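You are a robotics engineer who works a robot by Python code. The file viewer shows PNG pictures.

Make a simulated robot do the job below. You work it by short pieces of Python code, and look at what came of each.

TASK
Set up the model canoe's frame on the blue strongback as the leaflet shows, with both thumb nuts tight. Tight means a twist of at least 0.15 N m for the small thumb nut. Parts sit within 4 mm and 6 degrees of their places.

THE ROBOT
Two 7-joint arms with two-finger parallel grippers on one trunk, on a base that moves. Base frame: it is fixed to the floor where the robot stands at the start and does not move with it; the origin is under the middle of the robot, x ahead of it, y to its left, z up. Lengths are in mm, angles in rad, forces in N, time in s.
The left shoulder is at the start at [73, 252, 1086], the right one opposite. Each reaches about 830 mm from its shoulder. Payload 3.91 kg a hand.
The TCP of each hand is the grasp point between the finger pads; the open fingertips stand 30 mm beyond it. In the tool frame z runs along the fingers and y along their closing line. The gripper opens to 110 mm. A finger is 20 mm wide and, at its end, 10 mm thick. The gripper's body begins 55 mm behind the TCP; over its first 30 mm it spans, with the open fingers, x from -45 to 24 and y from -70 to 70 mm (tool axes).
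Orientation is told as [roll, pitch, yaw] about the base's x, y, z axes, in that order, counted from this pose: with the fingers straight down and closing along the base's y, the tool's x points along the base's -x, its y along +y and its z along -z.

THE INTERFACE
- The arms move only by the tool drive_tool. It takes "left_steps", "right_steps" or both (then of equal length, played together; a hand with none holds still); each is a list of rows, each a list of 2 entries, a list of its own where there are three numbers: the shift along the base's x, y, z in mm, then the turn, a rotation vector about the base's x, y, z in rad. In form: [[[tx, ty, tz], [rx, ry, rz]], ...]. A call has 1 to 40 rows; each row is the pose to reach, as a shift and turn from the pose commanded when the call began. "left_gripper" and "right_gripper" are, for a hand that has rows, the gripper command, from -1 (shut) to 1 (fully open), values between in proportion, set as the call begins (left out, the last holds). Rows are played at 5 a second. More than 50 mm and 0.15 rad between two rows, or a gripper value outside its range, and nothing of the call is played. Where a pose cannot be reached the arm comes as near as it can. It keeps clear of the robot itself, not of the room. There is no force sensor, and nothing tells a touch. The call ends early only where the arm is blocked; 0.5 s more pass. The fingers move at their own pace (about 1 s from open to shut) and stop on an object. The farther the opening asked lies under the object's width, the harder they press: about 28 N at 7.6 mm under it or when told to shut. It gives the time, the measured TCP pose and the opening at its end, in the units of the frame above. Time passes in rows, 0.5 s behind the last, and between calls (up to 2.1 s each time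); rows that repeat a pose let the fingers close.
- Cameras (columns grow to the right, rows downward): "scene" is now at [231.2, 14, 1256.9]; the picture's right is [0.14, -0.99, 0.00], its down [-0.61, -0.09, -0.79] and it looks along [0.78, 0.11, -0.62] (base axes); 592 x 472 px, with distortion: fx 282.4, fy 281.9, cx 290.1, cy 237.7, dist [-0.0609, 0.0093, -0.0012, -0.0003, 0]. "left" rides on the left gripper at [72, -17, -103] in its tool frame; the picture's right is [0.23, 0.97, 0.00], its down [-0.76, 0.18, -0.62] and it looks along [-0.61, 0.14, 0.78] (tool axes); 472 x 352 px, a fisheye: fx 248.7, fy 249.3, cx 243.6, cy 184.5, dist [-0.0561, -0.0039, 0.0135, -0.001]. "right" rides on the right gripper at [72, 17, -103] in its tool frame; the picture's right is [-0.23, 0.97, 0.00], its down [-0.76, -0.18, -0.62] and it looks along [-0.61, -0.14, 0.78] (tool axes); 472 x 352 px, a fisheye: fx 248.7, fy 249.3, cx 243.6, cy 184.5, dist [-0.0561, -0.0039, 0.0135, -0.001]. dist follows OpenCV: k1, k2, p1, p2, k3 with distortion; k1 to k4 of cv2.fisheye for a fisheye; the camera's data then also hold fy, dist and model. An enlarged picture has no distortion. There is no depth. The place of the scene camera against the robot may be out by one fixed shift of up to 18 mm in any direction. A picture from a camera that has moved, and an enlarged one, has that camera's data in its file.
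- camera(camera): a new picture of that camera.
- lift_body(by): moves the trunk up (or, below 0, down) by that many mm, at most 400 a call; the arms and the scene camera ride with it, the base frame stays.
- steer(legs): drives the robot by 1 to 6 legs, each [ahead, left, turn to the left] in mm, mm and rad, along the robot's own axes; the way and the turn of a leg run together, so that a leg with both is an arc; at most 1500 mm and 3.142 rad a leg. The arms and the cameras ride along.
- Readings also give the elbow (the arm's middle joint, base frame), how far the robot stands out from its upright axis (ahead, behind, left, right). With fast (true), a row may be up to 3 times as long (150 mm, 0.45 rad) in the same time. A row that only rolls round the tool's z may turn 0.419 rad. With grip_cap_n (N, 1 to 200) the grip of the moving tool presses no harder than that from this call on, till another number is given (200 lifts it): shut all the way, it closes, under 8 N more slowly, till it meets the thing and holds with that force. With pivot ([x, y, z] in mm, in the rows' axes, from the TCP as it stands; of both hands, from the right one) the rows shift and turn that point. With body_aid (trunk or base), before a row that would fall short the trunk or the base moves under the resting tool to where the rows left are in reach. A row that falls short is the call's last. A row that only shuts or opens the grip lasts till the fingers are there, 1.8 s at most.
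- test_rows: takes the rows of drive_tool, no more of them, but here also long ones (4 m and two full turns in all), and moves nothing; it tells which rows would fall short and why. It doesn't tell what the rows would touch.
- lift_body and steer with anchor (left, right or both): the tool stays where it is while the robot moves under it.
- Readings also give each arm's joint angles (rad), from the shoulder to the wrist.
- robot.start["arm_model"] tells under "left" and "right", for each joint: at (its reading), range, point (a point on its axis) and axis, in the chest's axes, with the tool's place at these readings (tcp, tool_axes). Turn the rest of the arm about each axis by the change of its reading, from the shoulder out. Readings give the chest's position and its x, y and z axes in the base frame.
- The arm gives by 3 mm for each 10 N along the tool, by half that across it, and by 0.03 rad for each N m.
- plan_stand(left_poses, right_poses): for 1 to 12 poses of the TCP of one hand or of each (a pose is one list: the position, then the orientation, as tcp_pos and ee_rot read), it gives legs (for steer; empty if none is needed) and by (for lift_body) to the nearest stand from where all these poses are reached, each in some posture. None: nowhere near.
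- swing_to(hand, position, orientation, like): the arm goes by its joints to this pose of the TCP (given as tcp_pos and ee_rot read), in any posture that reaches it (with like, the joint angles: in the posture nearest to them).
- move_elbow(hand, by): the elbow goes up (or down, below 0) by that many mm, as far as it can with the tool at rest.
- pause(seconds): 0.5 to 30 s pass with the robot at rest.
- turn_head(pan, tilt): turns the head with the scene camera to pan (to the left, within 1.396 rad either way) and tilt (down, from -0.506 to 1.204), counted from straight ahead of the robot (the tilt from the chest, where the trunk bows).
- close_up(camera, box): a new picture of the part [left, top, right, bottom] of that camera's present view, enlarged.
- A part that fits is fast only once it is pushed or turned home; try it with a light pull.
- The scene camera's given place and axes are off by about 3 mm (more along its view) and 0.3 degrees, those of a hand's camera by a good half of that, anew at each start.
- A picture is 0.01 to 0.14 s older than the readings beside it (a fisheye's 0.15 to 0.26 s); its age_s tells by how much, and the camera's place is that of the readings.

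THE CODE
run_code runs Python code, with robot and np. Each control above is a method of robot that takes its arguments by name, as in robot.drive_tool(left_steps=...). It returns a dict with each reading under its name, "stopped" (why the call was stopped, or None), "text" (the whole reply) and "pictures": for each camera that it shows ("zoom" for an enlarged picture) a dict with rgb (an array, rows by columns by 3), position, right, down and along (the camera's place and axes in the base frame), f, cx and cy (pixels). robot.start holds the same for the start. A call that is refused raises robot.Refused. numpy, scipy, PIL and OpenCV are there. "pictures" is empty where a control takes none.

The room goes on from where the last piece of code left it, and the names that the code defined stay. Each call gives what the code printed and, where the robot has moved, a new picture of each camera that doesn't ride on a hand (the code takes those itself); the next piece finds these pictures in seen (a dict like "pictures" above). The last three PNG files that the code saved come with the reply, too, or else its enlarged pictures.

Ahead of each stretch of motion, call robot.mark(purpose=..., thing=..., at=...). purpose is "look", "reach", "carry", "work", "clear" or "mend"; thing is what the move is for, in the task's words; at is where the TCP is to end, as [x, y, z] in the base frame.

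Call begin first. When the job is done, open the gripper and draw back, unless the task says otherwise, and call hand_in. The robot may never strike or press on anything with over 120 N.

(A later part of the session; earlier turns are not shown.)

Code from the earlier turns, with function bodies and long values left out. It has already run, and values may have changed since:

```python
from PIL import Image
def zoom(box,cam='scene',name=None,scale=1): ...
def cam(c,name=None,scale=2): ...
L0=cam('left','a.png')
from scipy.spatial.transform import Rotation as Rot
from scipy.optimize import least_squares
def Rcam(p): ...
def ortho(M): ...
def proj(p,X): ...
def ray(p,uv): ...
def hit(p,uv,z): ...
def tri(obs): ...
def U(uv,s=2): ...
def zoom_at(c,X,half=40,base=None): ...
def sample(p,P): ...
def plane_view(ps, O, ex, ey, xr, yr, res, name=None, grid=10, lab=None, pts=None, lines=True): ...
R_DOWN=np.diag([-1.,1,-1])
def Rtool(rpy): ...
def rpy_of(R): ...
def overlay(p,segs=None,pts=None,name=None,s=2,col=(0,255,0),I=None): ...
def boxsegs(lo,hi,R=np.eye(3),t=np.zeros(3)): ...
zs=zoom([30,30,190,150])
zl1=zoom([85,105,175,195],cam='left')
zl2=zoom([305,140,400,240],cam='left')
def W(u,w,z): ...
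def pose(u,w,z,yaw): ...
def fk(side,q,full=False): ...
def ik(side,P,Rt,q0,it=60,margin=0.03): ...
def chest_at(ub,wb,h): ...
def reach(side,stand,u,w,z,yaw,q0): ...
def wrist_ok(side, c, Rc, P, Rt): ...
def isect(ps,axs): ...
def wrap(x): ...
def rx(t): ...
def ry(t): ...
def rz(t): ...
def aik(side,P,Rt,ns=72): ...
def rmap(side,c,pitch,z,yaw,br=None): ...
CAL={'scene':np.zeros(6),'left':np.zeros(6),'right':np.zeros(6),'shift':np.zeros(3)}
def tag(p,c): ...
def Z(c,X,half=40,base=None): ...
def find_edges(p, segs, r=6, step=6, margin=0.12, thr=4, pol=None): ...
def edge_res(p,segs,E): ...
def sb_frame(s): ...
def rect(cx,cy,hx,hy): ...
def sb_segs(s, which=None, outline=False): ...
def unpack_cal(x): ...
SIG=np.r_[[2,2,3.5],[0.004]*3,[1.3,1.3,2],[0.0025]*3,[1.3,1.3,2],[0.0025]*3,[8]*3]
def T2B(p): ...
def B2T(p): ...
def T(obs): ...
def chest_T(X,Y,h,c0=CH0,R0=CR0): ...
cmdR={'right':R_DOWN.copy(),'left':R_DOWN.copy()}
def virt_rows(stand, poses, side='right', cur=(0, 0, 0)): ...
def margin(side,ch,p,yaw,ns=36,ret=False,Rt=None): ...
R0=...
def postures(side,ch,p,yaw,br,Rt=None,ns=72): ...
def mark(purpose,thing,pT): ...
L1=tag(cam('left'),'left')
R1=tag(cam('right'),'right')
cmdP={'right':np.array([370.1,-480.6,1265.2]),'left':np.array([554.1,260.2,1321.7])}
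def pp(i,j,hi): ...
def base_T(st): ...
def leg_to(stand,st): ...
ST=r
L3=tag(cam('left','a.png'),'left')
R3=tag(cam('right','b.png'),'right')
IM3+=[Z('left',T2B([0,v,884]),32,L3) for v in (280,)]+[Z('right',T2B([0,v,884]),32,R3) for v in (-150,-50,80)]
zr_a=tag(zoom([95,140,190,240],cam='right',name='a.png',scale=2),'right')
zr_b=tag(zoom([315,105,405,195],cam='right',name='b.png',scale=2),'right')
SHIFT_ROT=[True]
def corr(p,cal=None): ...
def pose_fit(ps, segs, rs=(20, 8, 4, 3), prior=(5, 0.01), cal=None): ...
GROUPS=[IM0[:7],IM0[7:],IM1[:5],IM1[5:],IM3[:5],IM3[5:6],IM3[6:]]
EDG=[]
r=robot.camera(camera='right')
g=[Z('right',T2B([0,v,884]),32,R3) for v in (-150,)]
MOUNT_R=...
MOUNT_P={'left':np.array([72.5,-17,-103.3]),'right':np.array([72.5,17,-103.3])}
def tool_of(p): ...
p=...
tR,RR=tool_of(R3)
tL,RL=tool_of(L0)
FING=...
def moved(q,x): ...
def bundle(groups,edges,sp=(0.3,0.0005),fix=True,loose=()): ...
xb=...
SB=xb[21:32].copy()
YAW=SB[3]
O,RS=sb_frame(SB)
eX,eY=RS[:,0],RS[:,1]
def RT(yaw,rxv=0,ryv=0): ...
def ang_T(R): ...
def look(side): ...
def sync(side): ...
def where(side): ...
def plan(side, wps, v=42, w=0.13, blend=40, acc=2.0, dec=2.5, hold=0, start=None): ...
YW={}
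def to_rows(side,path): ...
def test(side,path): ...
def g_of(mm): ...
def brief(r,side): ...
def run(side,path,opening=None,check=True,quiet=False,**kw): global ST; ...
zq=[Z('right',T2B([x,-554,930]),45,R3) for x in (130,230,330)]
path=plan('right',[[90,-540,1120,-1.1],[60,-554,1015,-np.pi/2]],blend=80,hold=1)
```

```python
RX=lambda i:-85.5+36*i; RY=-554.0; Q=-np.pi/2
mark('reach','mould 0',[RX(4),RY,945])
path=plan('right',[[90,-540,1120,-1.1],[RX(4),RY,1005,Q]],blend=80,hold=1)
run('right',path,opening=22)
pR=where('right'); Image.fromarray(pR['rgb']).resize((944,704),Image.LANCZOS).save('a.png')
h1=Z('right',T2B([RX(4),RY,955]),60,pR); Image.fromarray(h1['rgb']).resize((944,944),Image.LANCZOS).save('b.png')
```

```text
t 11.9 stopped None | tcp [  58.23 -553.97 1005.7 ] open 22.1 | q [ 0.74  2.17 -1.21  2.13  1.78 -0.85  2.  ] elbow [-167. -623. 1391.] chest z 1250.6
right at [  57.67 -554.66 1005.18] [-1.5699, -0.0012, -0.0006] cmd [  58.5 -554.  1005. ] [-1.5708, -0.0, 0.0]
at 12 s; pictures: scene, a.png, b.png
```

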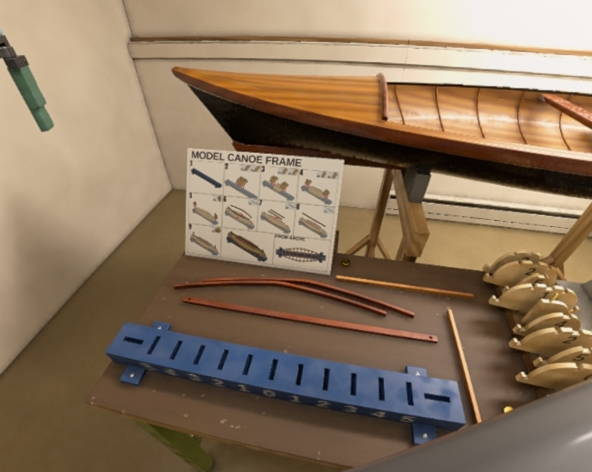

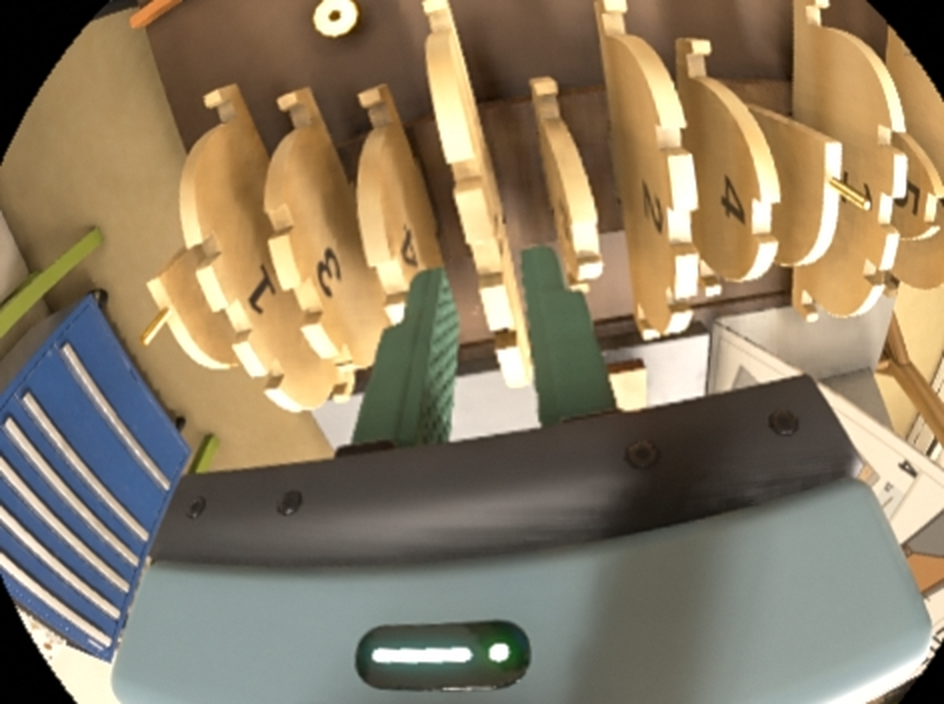

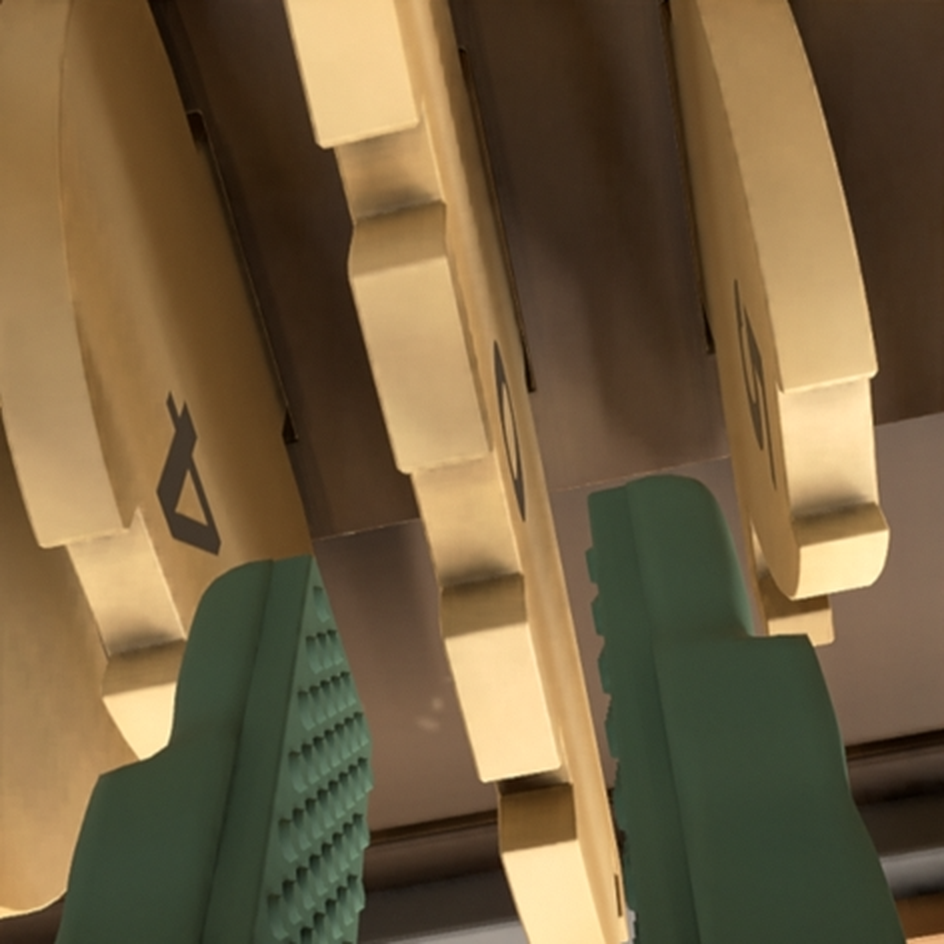

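```python
def plate_pose(X,Y,z,yaw,tx=0,ty=0):
    # local axes: s along the width, n the normal, h up; yaw 0 = as on the strongback
    return T2B([X,Y,z]), rz(YAW)@rx(tx)@ry(ty)@rz(yaw)
def prism(poly,t=4.5):
    L=[]
    for A,B in zip(poly[:-1],poly[1:]):
        for n in (-t,t): L.append([(A[0],n,A[1]),(B[0],n,B[1])])
    for A in poly: L.append([(A[0],-t,A[1]),(A[0],t,A[1])])
    return np.array(L,float)
def place(L,pose): return np.array(L,float)@pose[1].T+pose[0]
half=[(8,80),(8,88),(28,86.6),(28,75),(38,75),(38,84.5)]
top0=[(-s,h) for s,h in half[::-1]]+half
tab=[(-30,0),(-20,0),(-20,-26),(20,-26),(20,0),(30,0)]
pose=plate_pose(RX(4),RY,871,Q)
I=overlay(corr(h1),place(np.r_[prism(top0),prism(tab)],pose))
for i in (3,5): overlay(corr(h1),place(prism([(-8,87),(-8,80),(8,80),(8,87)]),plate_pose(RX(i),RY,871,Q)),I=I)
I.save('a.png')
```

```text
at 12 s; pictures: a.png
```

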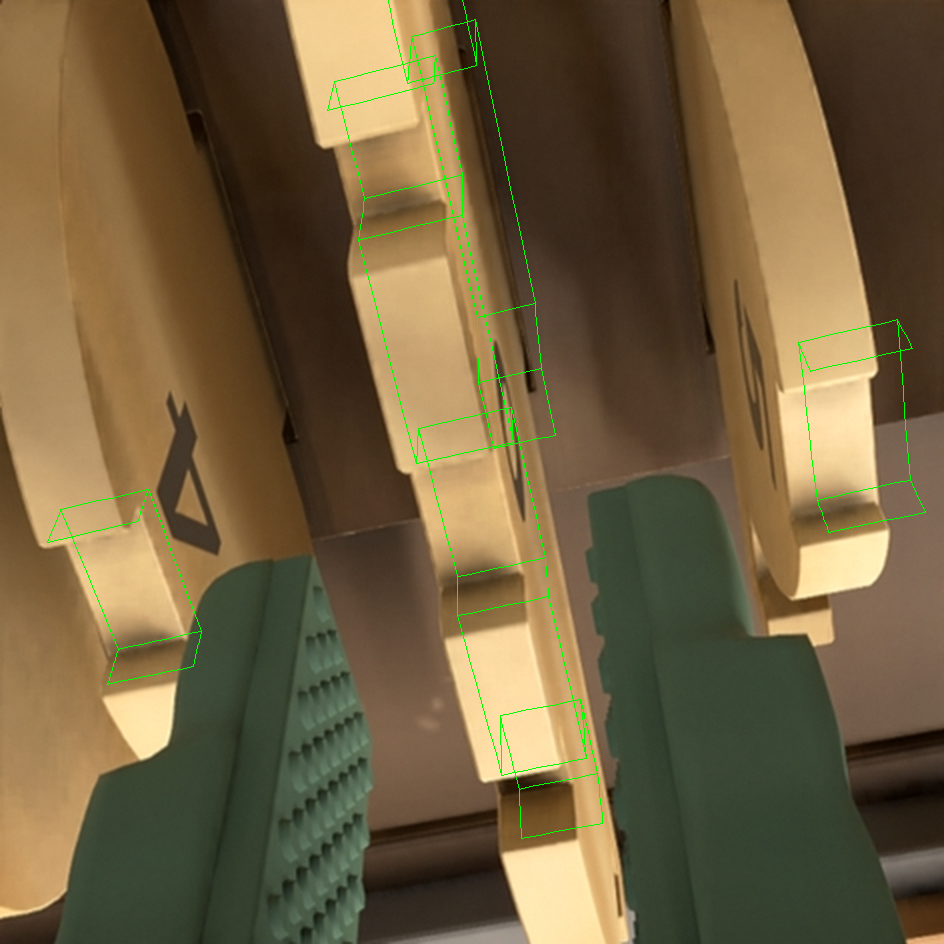

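```python
def cross(s,h,t): return [(s,-t,h),(s,t,h)]
def along(A,B,n): return [(A[0],n,A[1]),(B[0],n,B[1])]
h1c=corr(h1); P,Rt=tool_of(h1)
# picks on mould 0 (local s>0 is toward -Y, away from the camera)
pk=[((-38,-1,84.5),(320,148)),((-38,1,84.5),(419,126)),((-8,-1,88),(399,472)),((-8,1,88),(490,453)),((28,-1,86.6),(481,782)),((28,1,86.6),(562,768)),
    ((8,-1,80),(441,589)),((8,1,80),(523,572)),((-28,-1,75),(354,222)),((-28,1,75),(445,201))]
def f(x):
    pose=plate_pose(x[0],x[1],x[2],Q+x[4]); X=place([(s,n*x[3],h) for (s,n,h),_ in pk],pose)
    return (proj(h1c,X)-U([uv for _,uv in pk])).ravel()
s=least_squares(f,[RX(4),RY,871,4.3,0]); print(s.x,s.fun)
for (x,y,z),uv in (((10,-11.05,30),(312,556)),((10,11.05,30),(588,494)),((-10,-11.05,30),(372,765))):
    d=ray(h1c,U(uv))[0]@Rt; o=(h1c['position']-P)@Rt; print((x,y,z),o+d*(z-o[2])/d[2])
for p,(x,y,z),uv in ((zr_a,(10,-55,30),(667,136)),(zr_a,(-10,-55,30),(767,326)),(zr_b,(10,55,30),(153,237)),(zr_b,(-10,55,30),(151,457))):
    pc=corr(p); P2,R2=tool_of(p); d=ray(pc,U(uv))[0]@R2; o=(pc['position']-P2)@R2; print((x,y,z),o+d*(z-o[2])/d[2])
```

```text
[  55.74 -557.64  865.45    4.4    -0.01] [-0.5  -2.37 -0.35 -3.15  1.1   3.83  0.83  3.86  0.   -1.84 -0.6  -2.21 -0.51 -0.87 -0.18 -0.65  0.02  1.65  0.15  1.65]
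(10, -11.05, 30) [  9.68 -12.19  30.  ]
(10, 11.05, 30) [ 9.83 11.48 30.  ]
(-10, -11.05, 30) [-11.82 -12.81  30.  ]
(10, -55, 30) [ 10.01 -55.71  30.  ]
(-10, -55, 30) [ -9.27 -55.77  30.  ]
(10, 55, 30) [ 9.57 55.24 30.  ]
(-10, 55, 30) [-9.83 55.15 30.  ]
at 12 s; pictures: none, as the robot has not moved
```

```python
print(len(path),[round(q[2],1) for q in path[-6:]],h1['age_s'])
r=robot.pause(seconds=0.5); brief(r,'right')
pR=where('right'); h2=Z('right',T2B([RX(4),RY,955]),60,pR)
pose=plate_pose(RX(4),RY,871,Q)
I=overlay(corr(h2),place(np.r_[prism(top0),prism(tab)],pose))
for i in (3,5): overlay(corr(h2),place(prism([(-8,87),(-8,80),(8,80),(8,87)]),plate_pose(RX(i),RY,871,Q)),I=I)
I.save('a.png')
```

```text
19 [np.float64(1089.2), np.float64(1060.8), np.float64(1029.8), np.float64(1011.2), np.float64(1005.0), np.float64(1005.0)] 0.188
t 12.4 stopped None | tcp [  58.62 -553.81 1006.1 ] open 22.1 | q [ 0.74  2.17 -1.21  2.13  1.78 -0.85  2.  ] elbow [-167. -623. 1391.] chest z 1250.6
right at [  59.58 -554.39 1005.5 ] [-1.5659, -0.0004, -0.0016] cmd [  58.5 -554.  1005. ] [-1.5708, -0.0, 0.0]
at 12 s; pictures: scene, a.png
```

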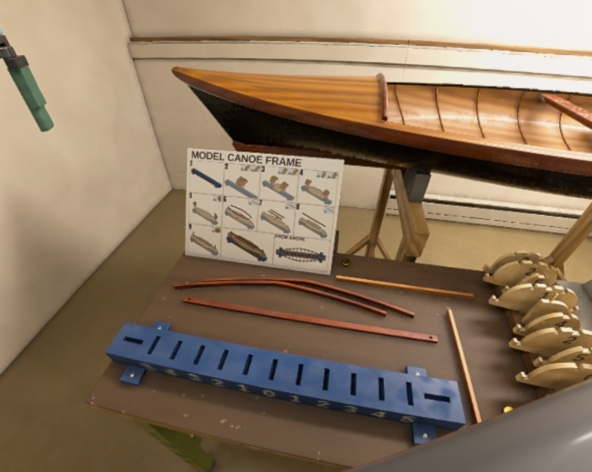

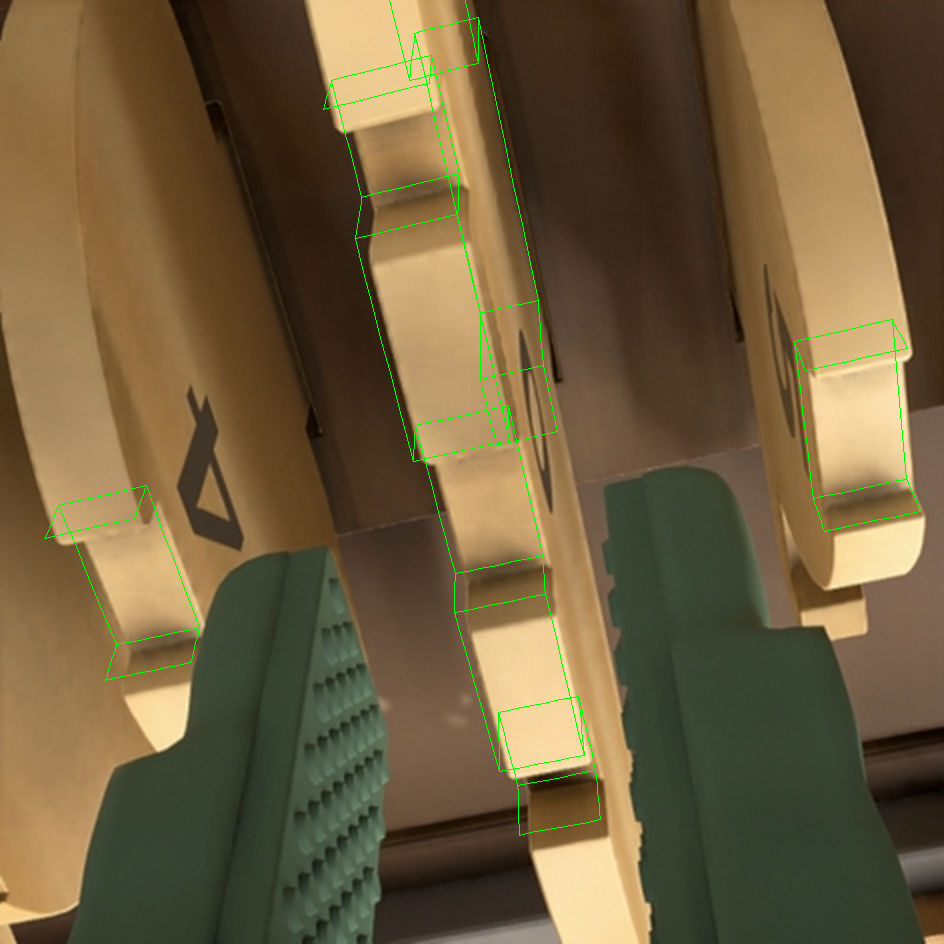

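```python
# recalibrate the right camera against its own fingers (independent of pose noise)
def in_tool(p,cal=None):
    # the picture with its camera placed in the tool frame
    cal=cal or CAL; s=p['cam']; c=cal[s]; q=dict(p); R=Rot.from_rotvec(c[3:]).as_matrix()@MOUNT_R[s]
    q['position']=MOUNT_P[s]+MOUNT_R[s].T@c[:3]; q['right'],q['down'],q['along']=R; return q
FR=[(zr_a,(10,-1,109.8),(667,136)),(zr_a,(-10,-1,109.8),(767,326)),(zr_b,(10,1,109.8),(153,237)),(zr_b,(-10,1,109.8),(151,457)),(h1,(10,-1,22.1),(312,556)),(h1,(10,1,22.1),(588,494)),(h2,(10,-1,22.1),(330,547)),(h2,(10,1,22.1),(605,485))]
def f(x):
    cal={'right':x[:6]}; out=[x[:6]/SIG[12:18],[(x[6]-0.6)/0.5,(x[7]-9.7)/0.3]]
    for p,(sx,sy,op),uv in FR:
        q=in_tool(p,cal); X=np.array([np.sign(sx)*x[7],sy*(op/2+x[6]),30]); d=(X-q['position'])@q['along']; out.append((proj(q,X)[0]-U(uv))*d/q['f']/0.2)
    return np.concatenate(out)
s=least_squares(f,np.r_[CAL['right'],0.6,9.7],x_scale=np.r_[SIG[12:18],1,1]); print(s.x[:3],np.degrees(s.x[3:6]),s.x[6:],s.fun)
print('old',CAL['right'][:3],np.degrees(CAL['right'][3:]))
CAL['right']=s.x[:6].copy()
def held_pose(x):
    # plate in the tool frame: s along -x (as on the strongback at yaw 0), n along y, h along -z
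    return np.array(x[:3]),Rot.from_rotvec(x[3:6]).as_matrix()@R_DOWN
pk=[((-37.3,-1,85),(340,132)),((-37.3,1,85),(441,109)),((-8,-1,88),(421,463)),((-8,1,88),(515,444)),((28,-1,86.6),(510,778)),((28,1,86.6),(591,763)),
    ((8,-1,80),(466,580)),((8,1,80),(549,563)),((-28,-1,75),(373,207)),((-28,1,75),(468,186))]
def f(x):
    X=place([(s,n*x[3],h) for (s,n,h),_ in pk],held_pose([x[0],x[1],134,0,0,x[2]])); return (proj(in_tool(h2),X)-U([uv for _,uv in pk])).ravel()
s=least_squares(f,[0,0,0,4.3]); print(s.x,s.fun)
```

```text
[-0.57  0.43 -0.35] [ 0.02 -0.    0.05] [0.78 9.69] [-0.44  0.33 -0.17  0.12 -0.03  0.36  0.35 -0.03  0.05  0.16  0.16  0.3  -0.06 -0.07  0.22 -0.33  0.29 -0.75  0.06  0.4  -0.6  -0.37 -0.17  0.72]
old [-1.12  0.23  0.11] [ 0.05 -0.05 -0.15]
[-0.41 -0.19  0.    4.33] [-0.92 -1.13 -0.59 -2.21  1.61  3.2   0.81  2.65 -0.49  0.07 -0.35 -0.16 -0.28  0.45  0.33  0.21  0.43 -0.6  -0.48 -1.31]
at 12 s; pictures: none, as the robot has not moved
```

```python
def here(side): return np.r_[B2T(cmdP[side]),YW.get(side,ang_T(cmdR[side])[0]),ang_T(cmdR[side])[1:]]
def grip(side,opening,**kw):
    global ST
    r=robot.drive_tool(**{side+'_steps':[[[0,0,0],[0,0,0]]],side+'_gripper':g_of(opening)},**kw); ST=r; brief(r,side); return r
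X0=RX(4)-0.2; Y0=RY-0.4
down=plan('right',[[X0,Y0,945,Q]],v=25,acc=1.5,dec=2)
carry=plan('right',[[X0,Y0,995,Q],[X0+6,-380,1012,Q],[80,-290,1015,Q+0.45],[20,-40,1015,0],[0,0,997,0]],blend=[22,40,80,40],start=[X0,Y0,945,Q,0,0],dec=3.5)
print(len(down),len(carry),test('right',down+carry))
```

```text
5 21 every row is in reach
at 12 s; pictures: scene
```

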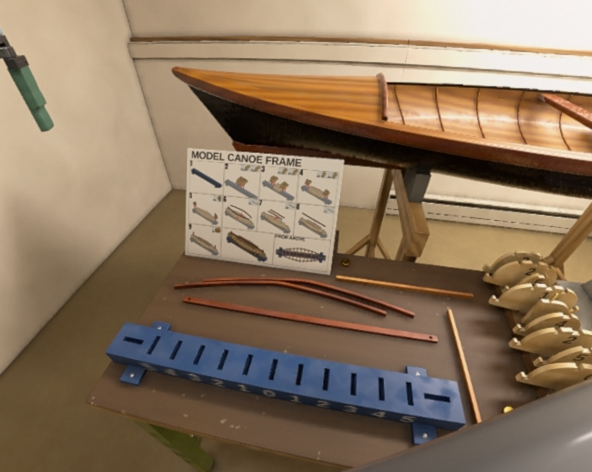

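```python
run('right',down); t0=ST['t']
grip('right',0)
pR=where('right'); h3=Z('right',T2B([RX(4),RY,900]),70,pR); Image.fromarray(h3['rgb']).resize((944,944),Image.LANCZOS).save('a.png')
```

```text
t 13.9 stopped None | tcp [  59.75 -552.87  943.3 ] open 22.1 | q [ 0.67  2.04 -1.28  2.08  1.63 -0.74  2.09] elbow [-136. -627. 1361.] chest z 1250.6
t 14.4 stopped None | tcp [  59.9  -553.03  943.3 ] open 8.6 | q [ 0.67  2.04 -1.28  2.08  1.64 -0.73  2.09] elbow [-136. -627. 1361.] chest z 1250.6
right at [  58.1  -554.04  944.48] [-1.5667, -0.0013, -0.0007] cmd [  58.3 -554.4  945. ] [-1.5708, -0.0, 0.0]
at 14 s; pictures: scene, a.png
```

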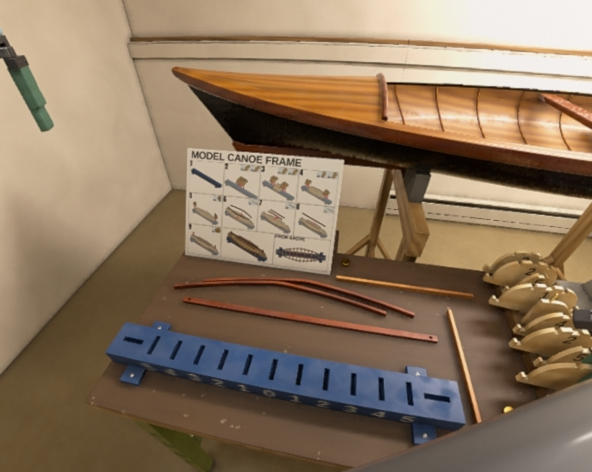

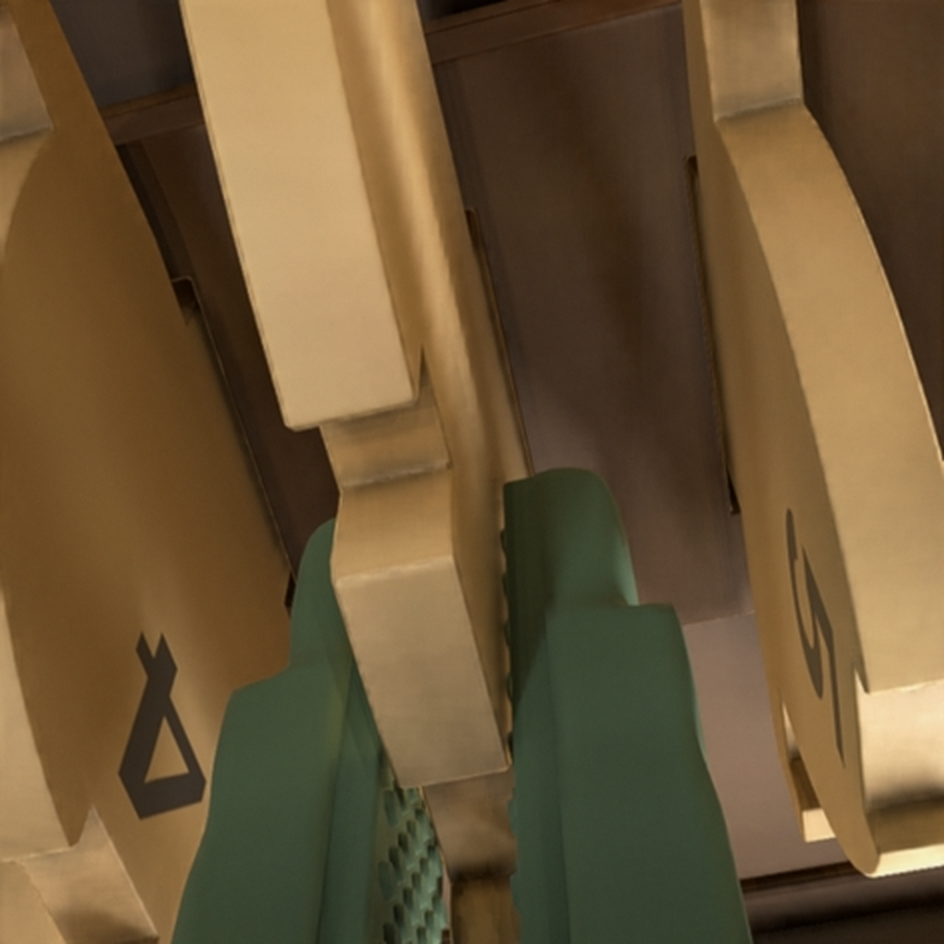

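```python
def lift_rows(side,dz=(6,16,28,42)):
    s=here(side); return [s+np.array([0,0,d,0,0,0]) for d in dz]
def settle(): 
    global ST; ST=robot.pause(seconds=0.5)
mark('carry','mould 0',[0,0,958])
up=lift_rows('right')
carry=plan('right',[[X0,Y0,1008,Q],[X0+6,-380,1012,Q],[80,-290,1015,Q+0.45],[20,-40,1015,0],[0,0,995,0]],blend=[18,40,80,40],start=up[-1],acc=1,dec=4)
run('right',up+carry); settle()
pR=where('right'); Image.fromarray(pR['rgb']).resize((944,704),Image.LANCZOS).save('a.png')
h4=Z('right',T2B([0,0,890]),45,pR); Image.fromarray(h4['rgb']).resize((944,944),Image.LANCZOS).save('b.png')
s4=Z('scene',T2B([0,0,920]),50); Image.fromarray(s4['rgb']).resize((1184,952),Image.LANCZOS).save('c.png')
```

```text
t 19.5 stopped None | tcp [  1.75   1.27 993.3 ] open 8.6 | q [ 1.4   0.39 -1.38  1.98  1.28 -1.75  1.97] elbow [  93. -291. 1142.] chest z 1250.5
right at [  0.34  -0.52 994.38] [-0.0044, 0.0006, 0.0001] cmd [  0.   0. 995.] [0.0, -0.0, 0.0]
at 20 s; pictures: scene, a.png, b.png, c.png
```

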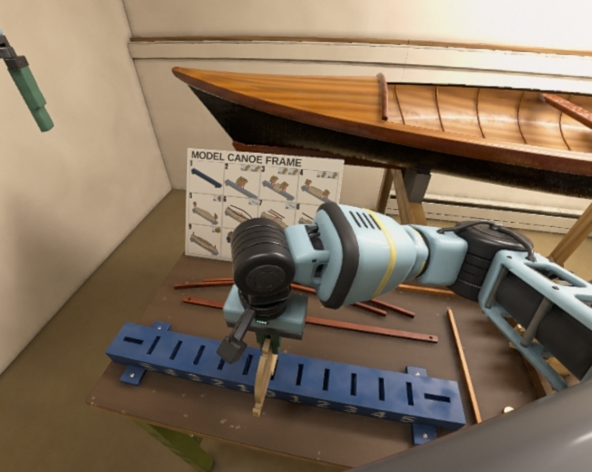

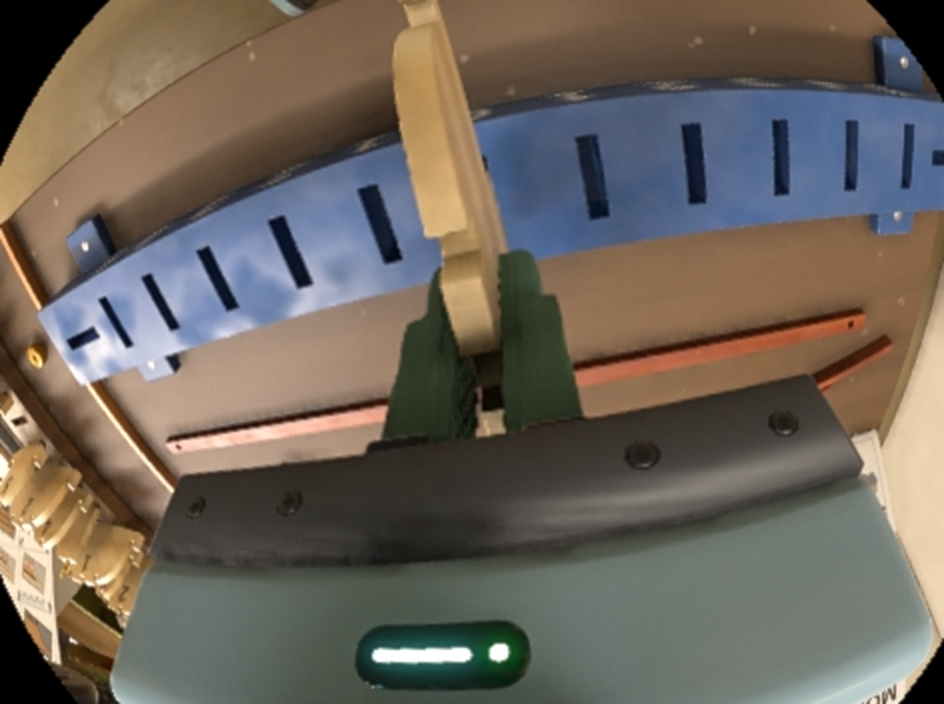

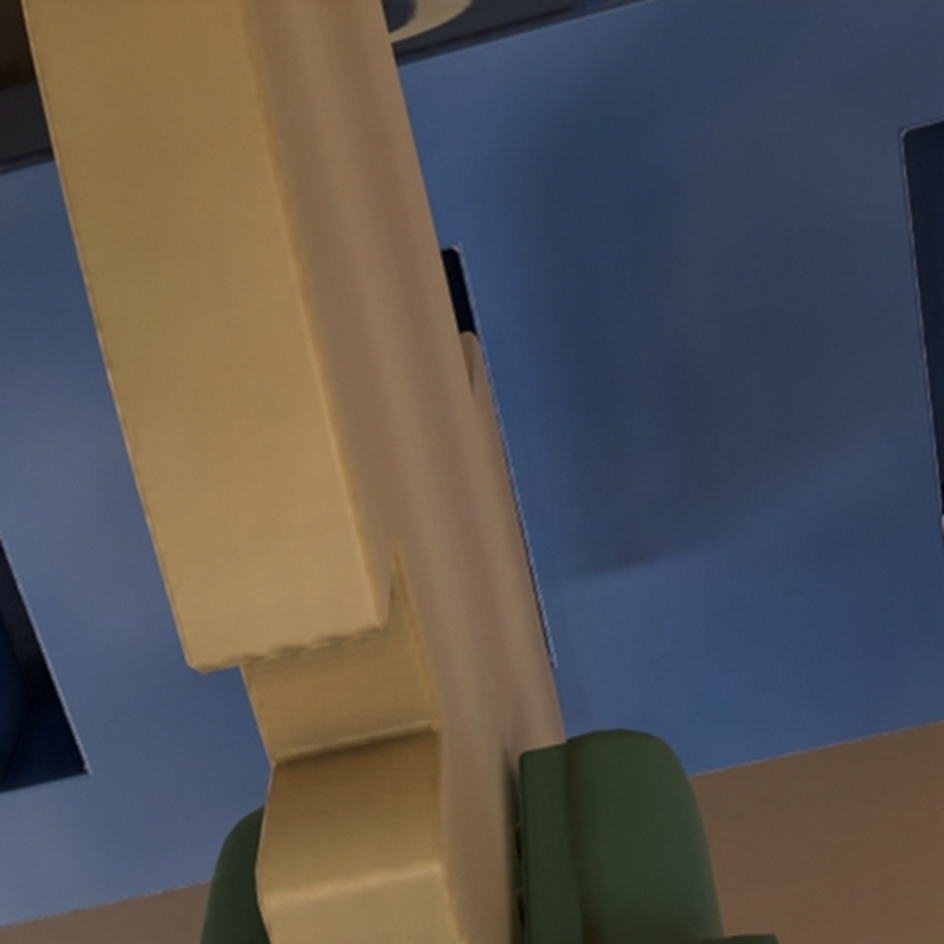

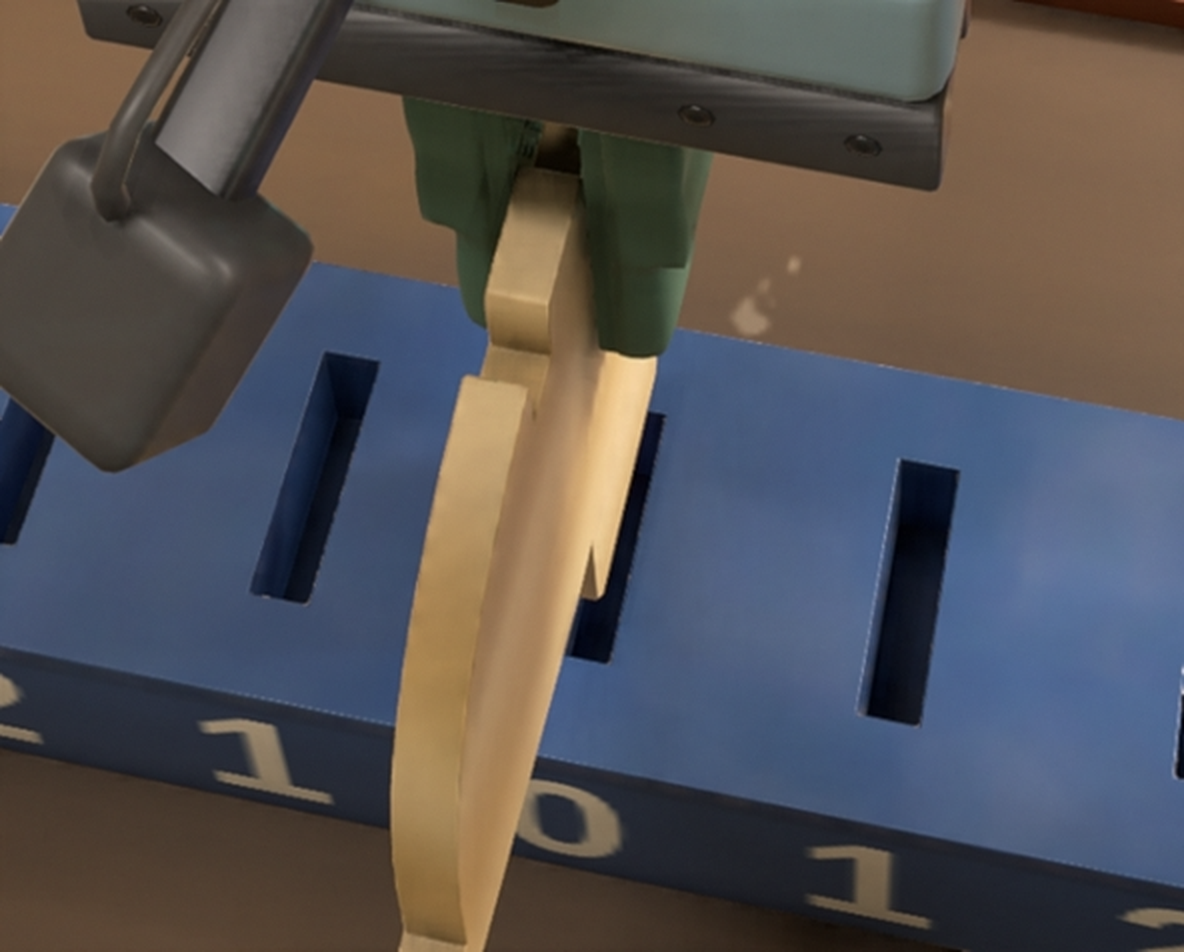

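```python
def at_cmd(p):
    # put a hand picture at the commanded pose instead of its noisy reading
    s=p['cam']; p['R0']=MOUNT_R[s]@cmdR[s].T; p['pos0']=cmdP[s]+cmdR[s]@MOUNT_P[s]; return p
def HZ(side,XT,half,base): return at_cmd(Z(side,T2B(XT),half,base))
def cam_in_sb(ps,which,rs=(10,5,3),prior=(2,0.004),outl=None):
    sg=sb_segs(SB,which=which)
    if outl is not None: sg=np.r_[sg,T2B(np.array(outl,float).reshape(-1,3)).reshape(-1,2,3)]
    x,Es,e=pose_fit(ps,sg,rs=rs,prior=prior); return x,e,sum(map(len,Es))
at_cmd(h4); at_cmd(pR)
hs=[HZ('right',[0,y,884],50,pR) for y in (-130,-55,55,130)]
zt=SB[2]; hw=SB[9]
edges=lambda y0,y1:[[[sx*hw,y0,zt],[sx*hw,y1,zt]] for sx in (-1,1)]
x,e,n=cam_in_sb(hs,[-4,-3,-2,-1,1,2,3,4],outl=edges(-200,-45)+edges(35,200)); print('hand',x[:3]@RS,x[3:]@RS*1000,e,n); xh=x
ss=[s4]+[Z('scene',T2B([0,y,884]),50) for y in (-200,200)]
x,e,n=cam_in_sb(ss,[-6,-5,-4,-3,-2,-1,1,3,4,5,6],outl=edges(-330,-45)+edges(150,330)); print('scene',x[:3]@RS,x[3:]@RS*1000,e,n); xs=x
h4c=moved(corr(h4),xh); s4c=moved(corr(s4),xs)
# tool pose that goes with the fitted hand camera
def tool_from_cam(q):
    t=in_tool(q); Rt=Rcam(q).T@Rcam(t); return q['position']-Rt@t['position'],Rt
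P,Rt=tool_from_cam(h4c); print(B2T(P),ang_T(Rt)*1000)
pose=(P+Rt@[0,0,74],Rt@R_DOWN)
M=place(np.r_[prism(top0,4.4),prism(tab,4.4)],pose)
I=overlay(h4c,M); overlay(h4c,sb_segs(SB,outline=True),I=I,col=(255,255,0),name='a.png')
I=overlay(s4c,M); overlay(s4c,sb_segs(SB,outline=True),I=I,col=(255,255,0),name='b.png')
```

```text
hand [ 1.09  1.41 -1.39] [ 1.59 -1.94 -6.94] 0.202882726212876 828
scene [ 0.06 -0.71 -0.22] [ 0.93 -0.21  0.55] 0.16524648304886902 607
[  1.18   1.07 993.72] [-6.94  1.58 -1.94]
at 20 s; pictures: a.png, b.png
```

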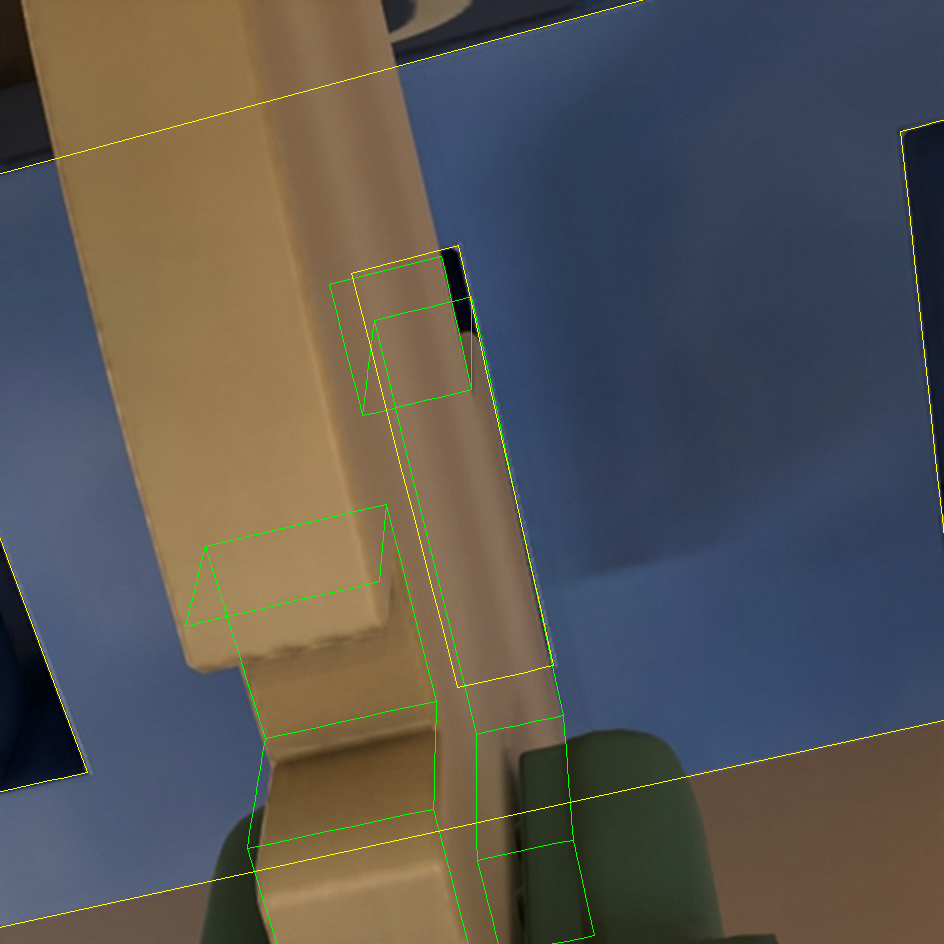

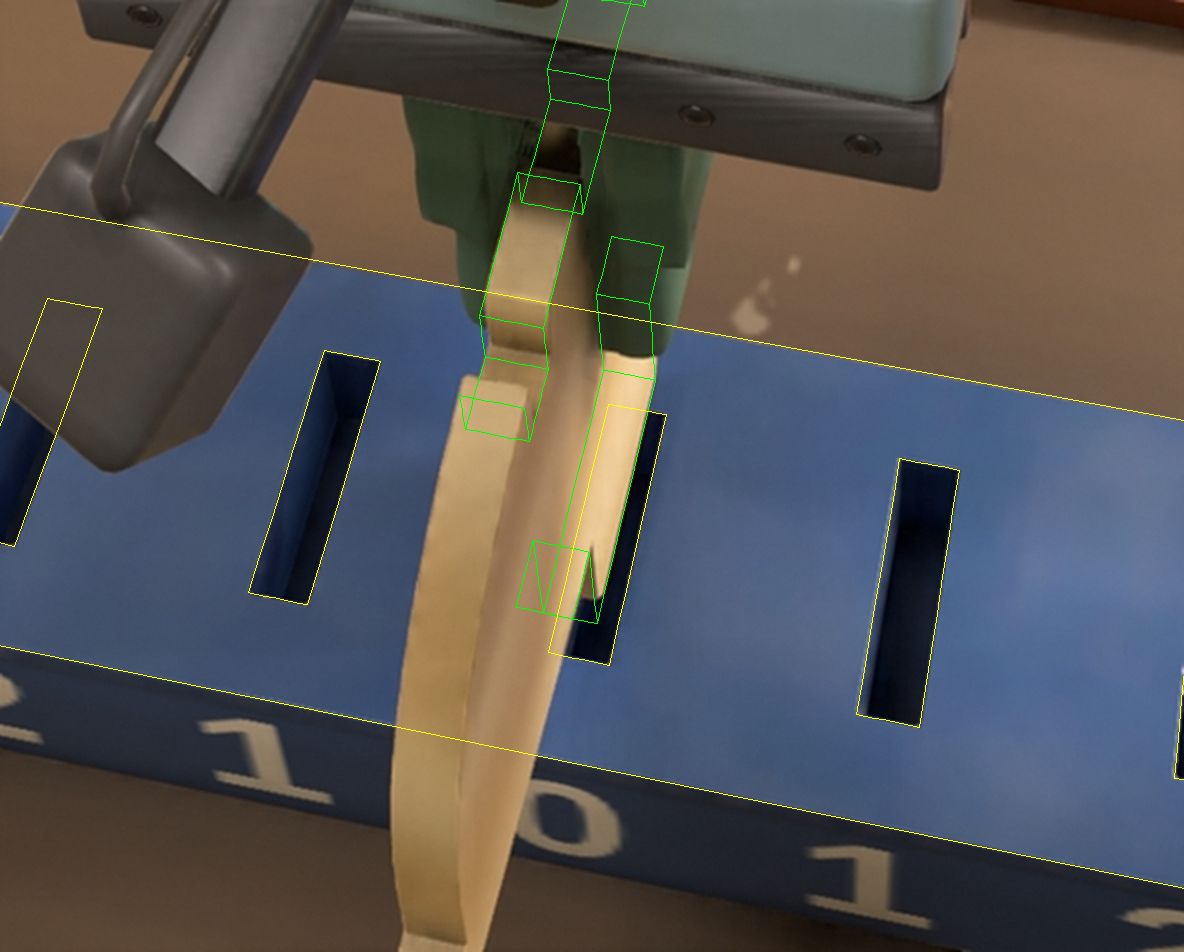

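```python
def T2(obs):
    X,e=tri([(p,U(uv)) for p,uv in obs]); return B2T(X),np.round(e,2)
for n,A,B in [('outer top -Y',(192,670),(528,388)),('outer top +Y',(387,627),(463,376)),('floor -Y',(272,764),(549,354)),('floor +Y',(437,727),(490,345)),('inner top -Y',(258,905),(548,304)),('inner top +Y',(443,862),(486,295))]:
    print(n,*T2([(h4c,A),(s4c,B)]))
def on_plane(p,uv,n,d0):   # T-frame plane n.X=d0
    o=B2T(p['position']); d=ray(p,U(uv))@RS; n=np.array(n,float); return o+d*((d0-o@n)/(d@n))[:,None]
def on_z(p,uv,z): return on_plane(p,uv,[0,0,1],z)
for z in (890,894,898): print(z,'tab end: hand',on_z(h4c,[(476,332),(564,735)],z).tolist(),'scene',on_z(s4c,[(602,599),(655,370)],z).round(2).tolist())
for z in (916,920,924): print(z,'tab root: hand',on_z(h4c,(472,390),z),'scene',on_z(s4c,(591,547),z))
h5=HZ('right',[-10,5,895],20,pR); Image.fromarray(h5['rgb']).resize((944,944),Image.LANCZOS).save('a.png'); print(h5['f'])
l5=Z('left',T2B([0,0,930]),30); print(l5['f'],proj(l5,T2B([0,0,930])))
l5=tag(zoom([90,0,170,40],cam='left',name='b.png',scale=2),'left'); print(l5['f'],proj(l5,T2B([0,0,930])))
```

```text
outer top -Y [ -35.25   -3.09 1005.88] [0.28 0.28]
outer top +Y [ -35.22    5.7  1005.91] [0.22 0.22]
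floor -Y [-25.77  -2.95 996.1 ] [0.31 0.31]
floor +Y [-25.47   5.4  995.17] [0.19 0.19]
inner top -Y [ -24.43   -3.2  1007.61] [0.22 0.22]
inner top +Y [ -24.12    5.46 1006.53] [0.12 0.12]
890 tab end: hand [[-14.633252808421553, 5.241030204291636, 890.0], [25.19252039222269, 4.874239946811242, 890.0]] scene [[-13.34, -2.36, 890.0], [24.77, -2.35, 890.0]]
894 tab end: hand [[-15.728278129942645, 5.48384473817239, 894.0], [23.329557426986952, 5.1241270877861, 894.0]] scene [[-14.92, -2.94, 894.0], [22.89, -2.93, 894.0]]
898 tab end: hand [[-16.823303451463737, 5.726659272053148, 898.0], [21.4665944617512, 5.374014228760958, 898.0]] scene [[-16.51, -3.51, 898.0], [21.02, -3.5, 898.0]]
916 tab root: hand [[-17.52   5.49 916.  ]] scene [[-16.4  -2.6 916. ]]
920 tab root: hand [[-18.71   5.76 920.  ]] scene [[-18.04  -3.2  920.  ]]
924 tab root: hand [[-19.9    6.03 924.  ]] scene [[-19.69  -3.8  924.  ]]
1760.8
738.0 [[  95.92 -337.54]]
706.6 [[  64.57 -277.41]]
at 20 s; pictures: a.png, b.png
```

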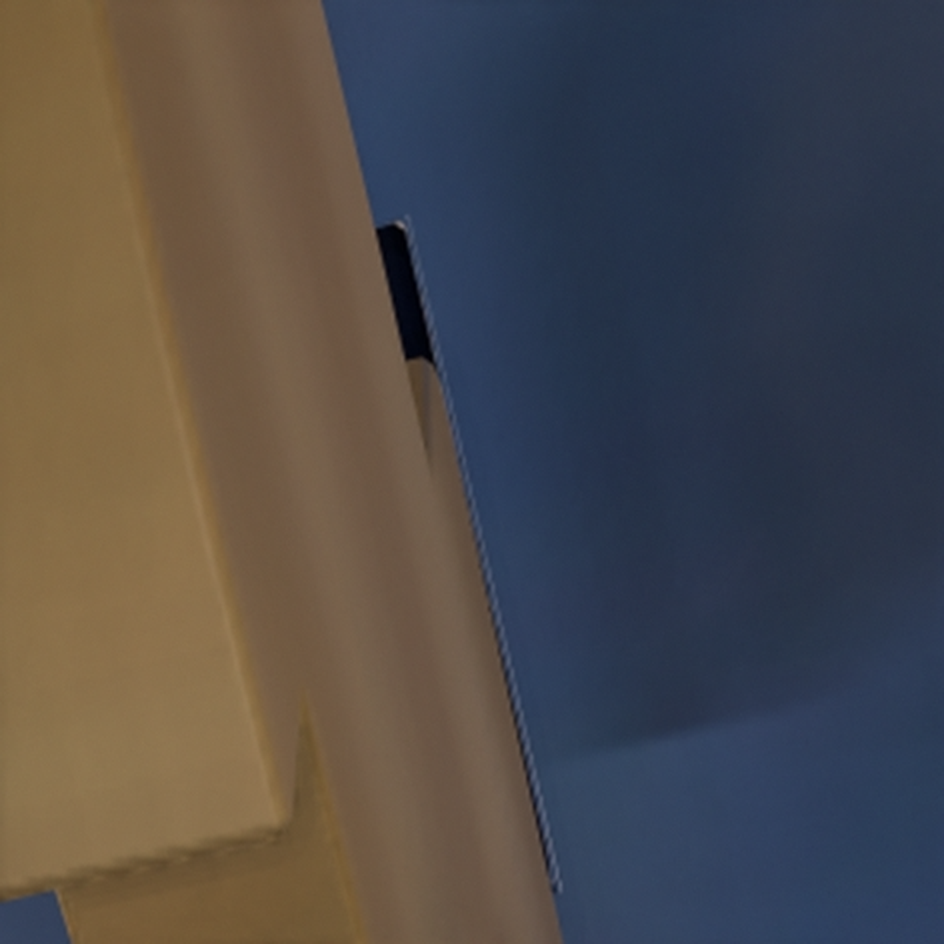

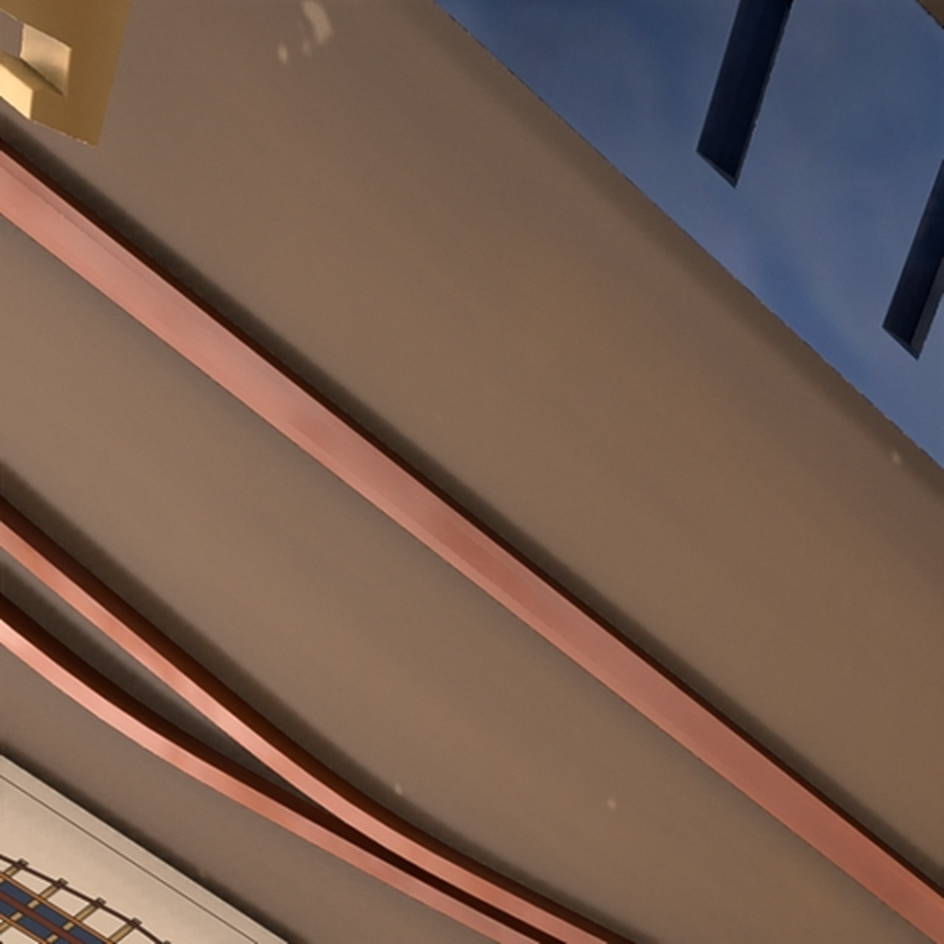

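```python
def tool_z(p,uv,z):
    q=in_tool(p); d=ray(q,U(uv)); o=q['position']; return o+d*((z-o[2])/d[:,2])[:,None]
for nm,p,z0,pts in (('rack',h2,134,[(340,132),(441,109),(373,207),(468,186),(371,262),(471,238),(421,463),(515,444)]),('gripped',h3,73.3,[(286,428),(415,400),(340,488),(447,465),(335,585),(456,562),(402,787),(510,770)]),('now',h4,73.3,[(192,670),(387,627),(272,764),(437,727),(258,905),(443,862)])):
    print(nm)
    for uv,h in zip(pts,(85,85,75,75,86.6,86.6,88,88)): print('  ',h,tool_z(p,uv,z0-h)[0])
h6=HZ('right',[-15,0,1005],55,pR)
M=place(np.r_[prism(top0,4.4),prism(tab,4.4)],held_pose([0,0,73.3,0,0,0]))
overlay(in_tool(h6),M,name='a.png'); overlay(in_tool(h3),M,name='b.png')
```

```text
rack
   85 [36.7  -4.33 49.  ]
   85 [36.53  4.25 49.  ]
   75 [27.52 -4.55 59.  ]
   75 [27.34  4.24 59.  ]
   86.6 [26.36 -4.44 47.4 ]
   86.6 [26.38  4.37 47.4 ]
   88 [ 8.27 -4.63 46.  ]
   88 [ 8.11  4.13 46.  ]
gripped
   85 [ 36.48  -4.51 -11.7 ]
   85 [ 36.4   4.3 -11.7]
   75 [27.08 -4.25 -1.7 ]
   75 [27.06  4.06 -1.7 ]
   86.6 [ 25.26  -4.31 -13.3 ]
   86.6 [ 25.09   4.37 -13.3 ]
   88 [  8.05  -3.94 -14.7 ]
   88 [  7.75   4.44 -14.7 ]
now
   85 [ 36.47  -4.45 -11.7 ]
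   85 [ 36.42   4.36 -11.7 ]
   75 [26.92 -4.32 -1.7 ]
   75 [26.97  4.18 -1.7 ]
   86.6 [ 25.46  -4.58 -13.3 ]
   86.6 [ 25.67   4.29 -13.3 ]
at 20 s; pictures: a.png, b.png
```

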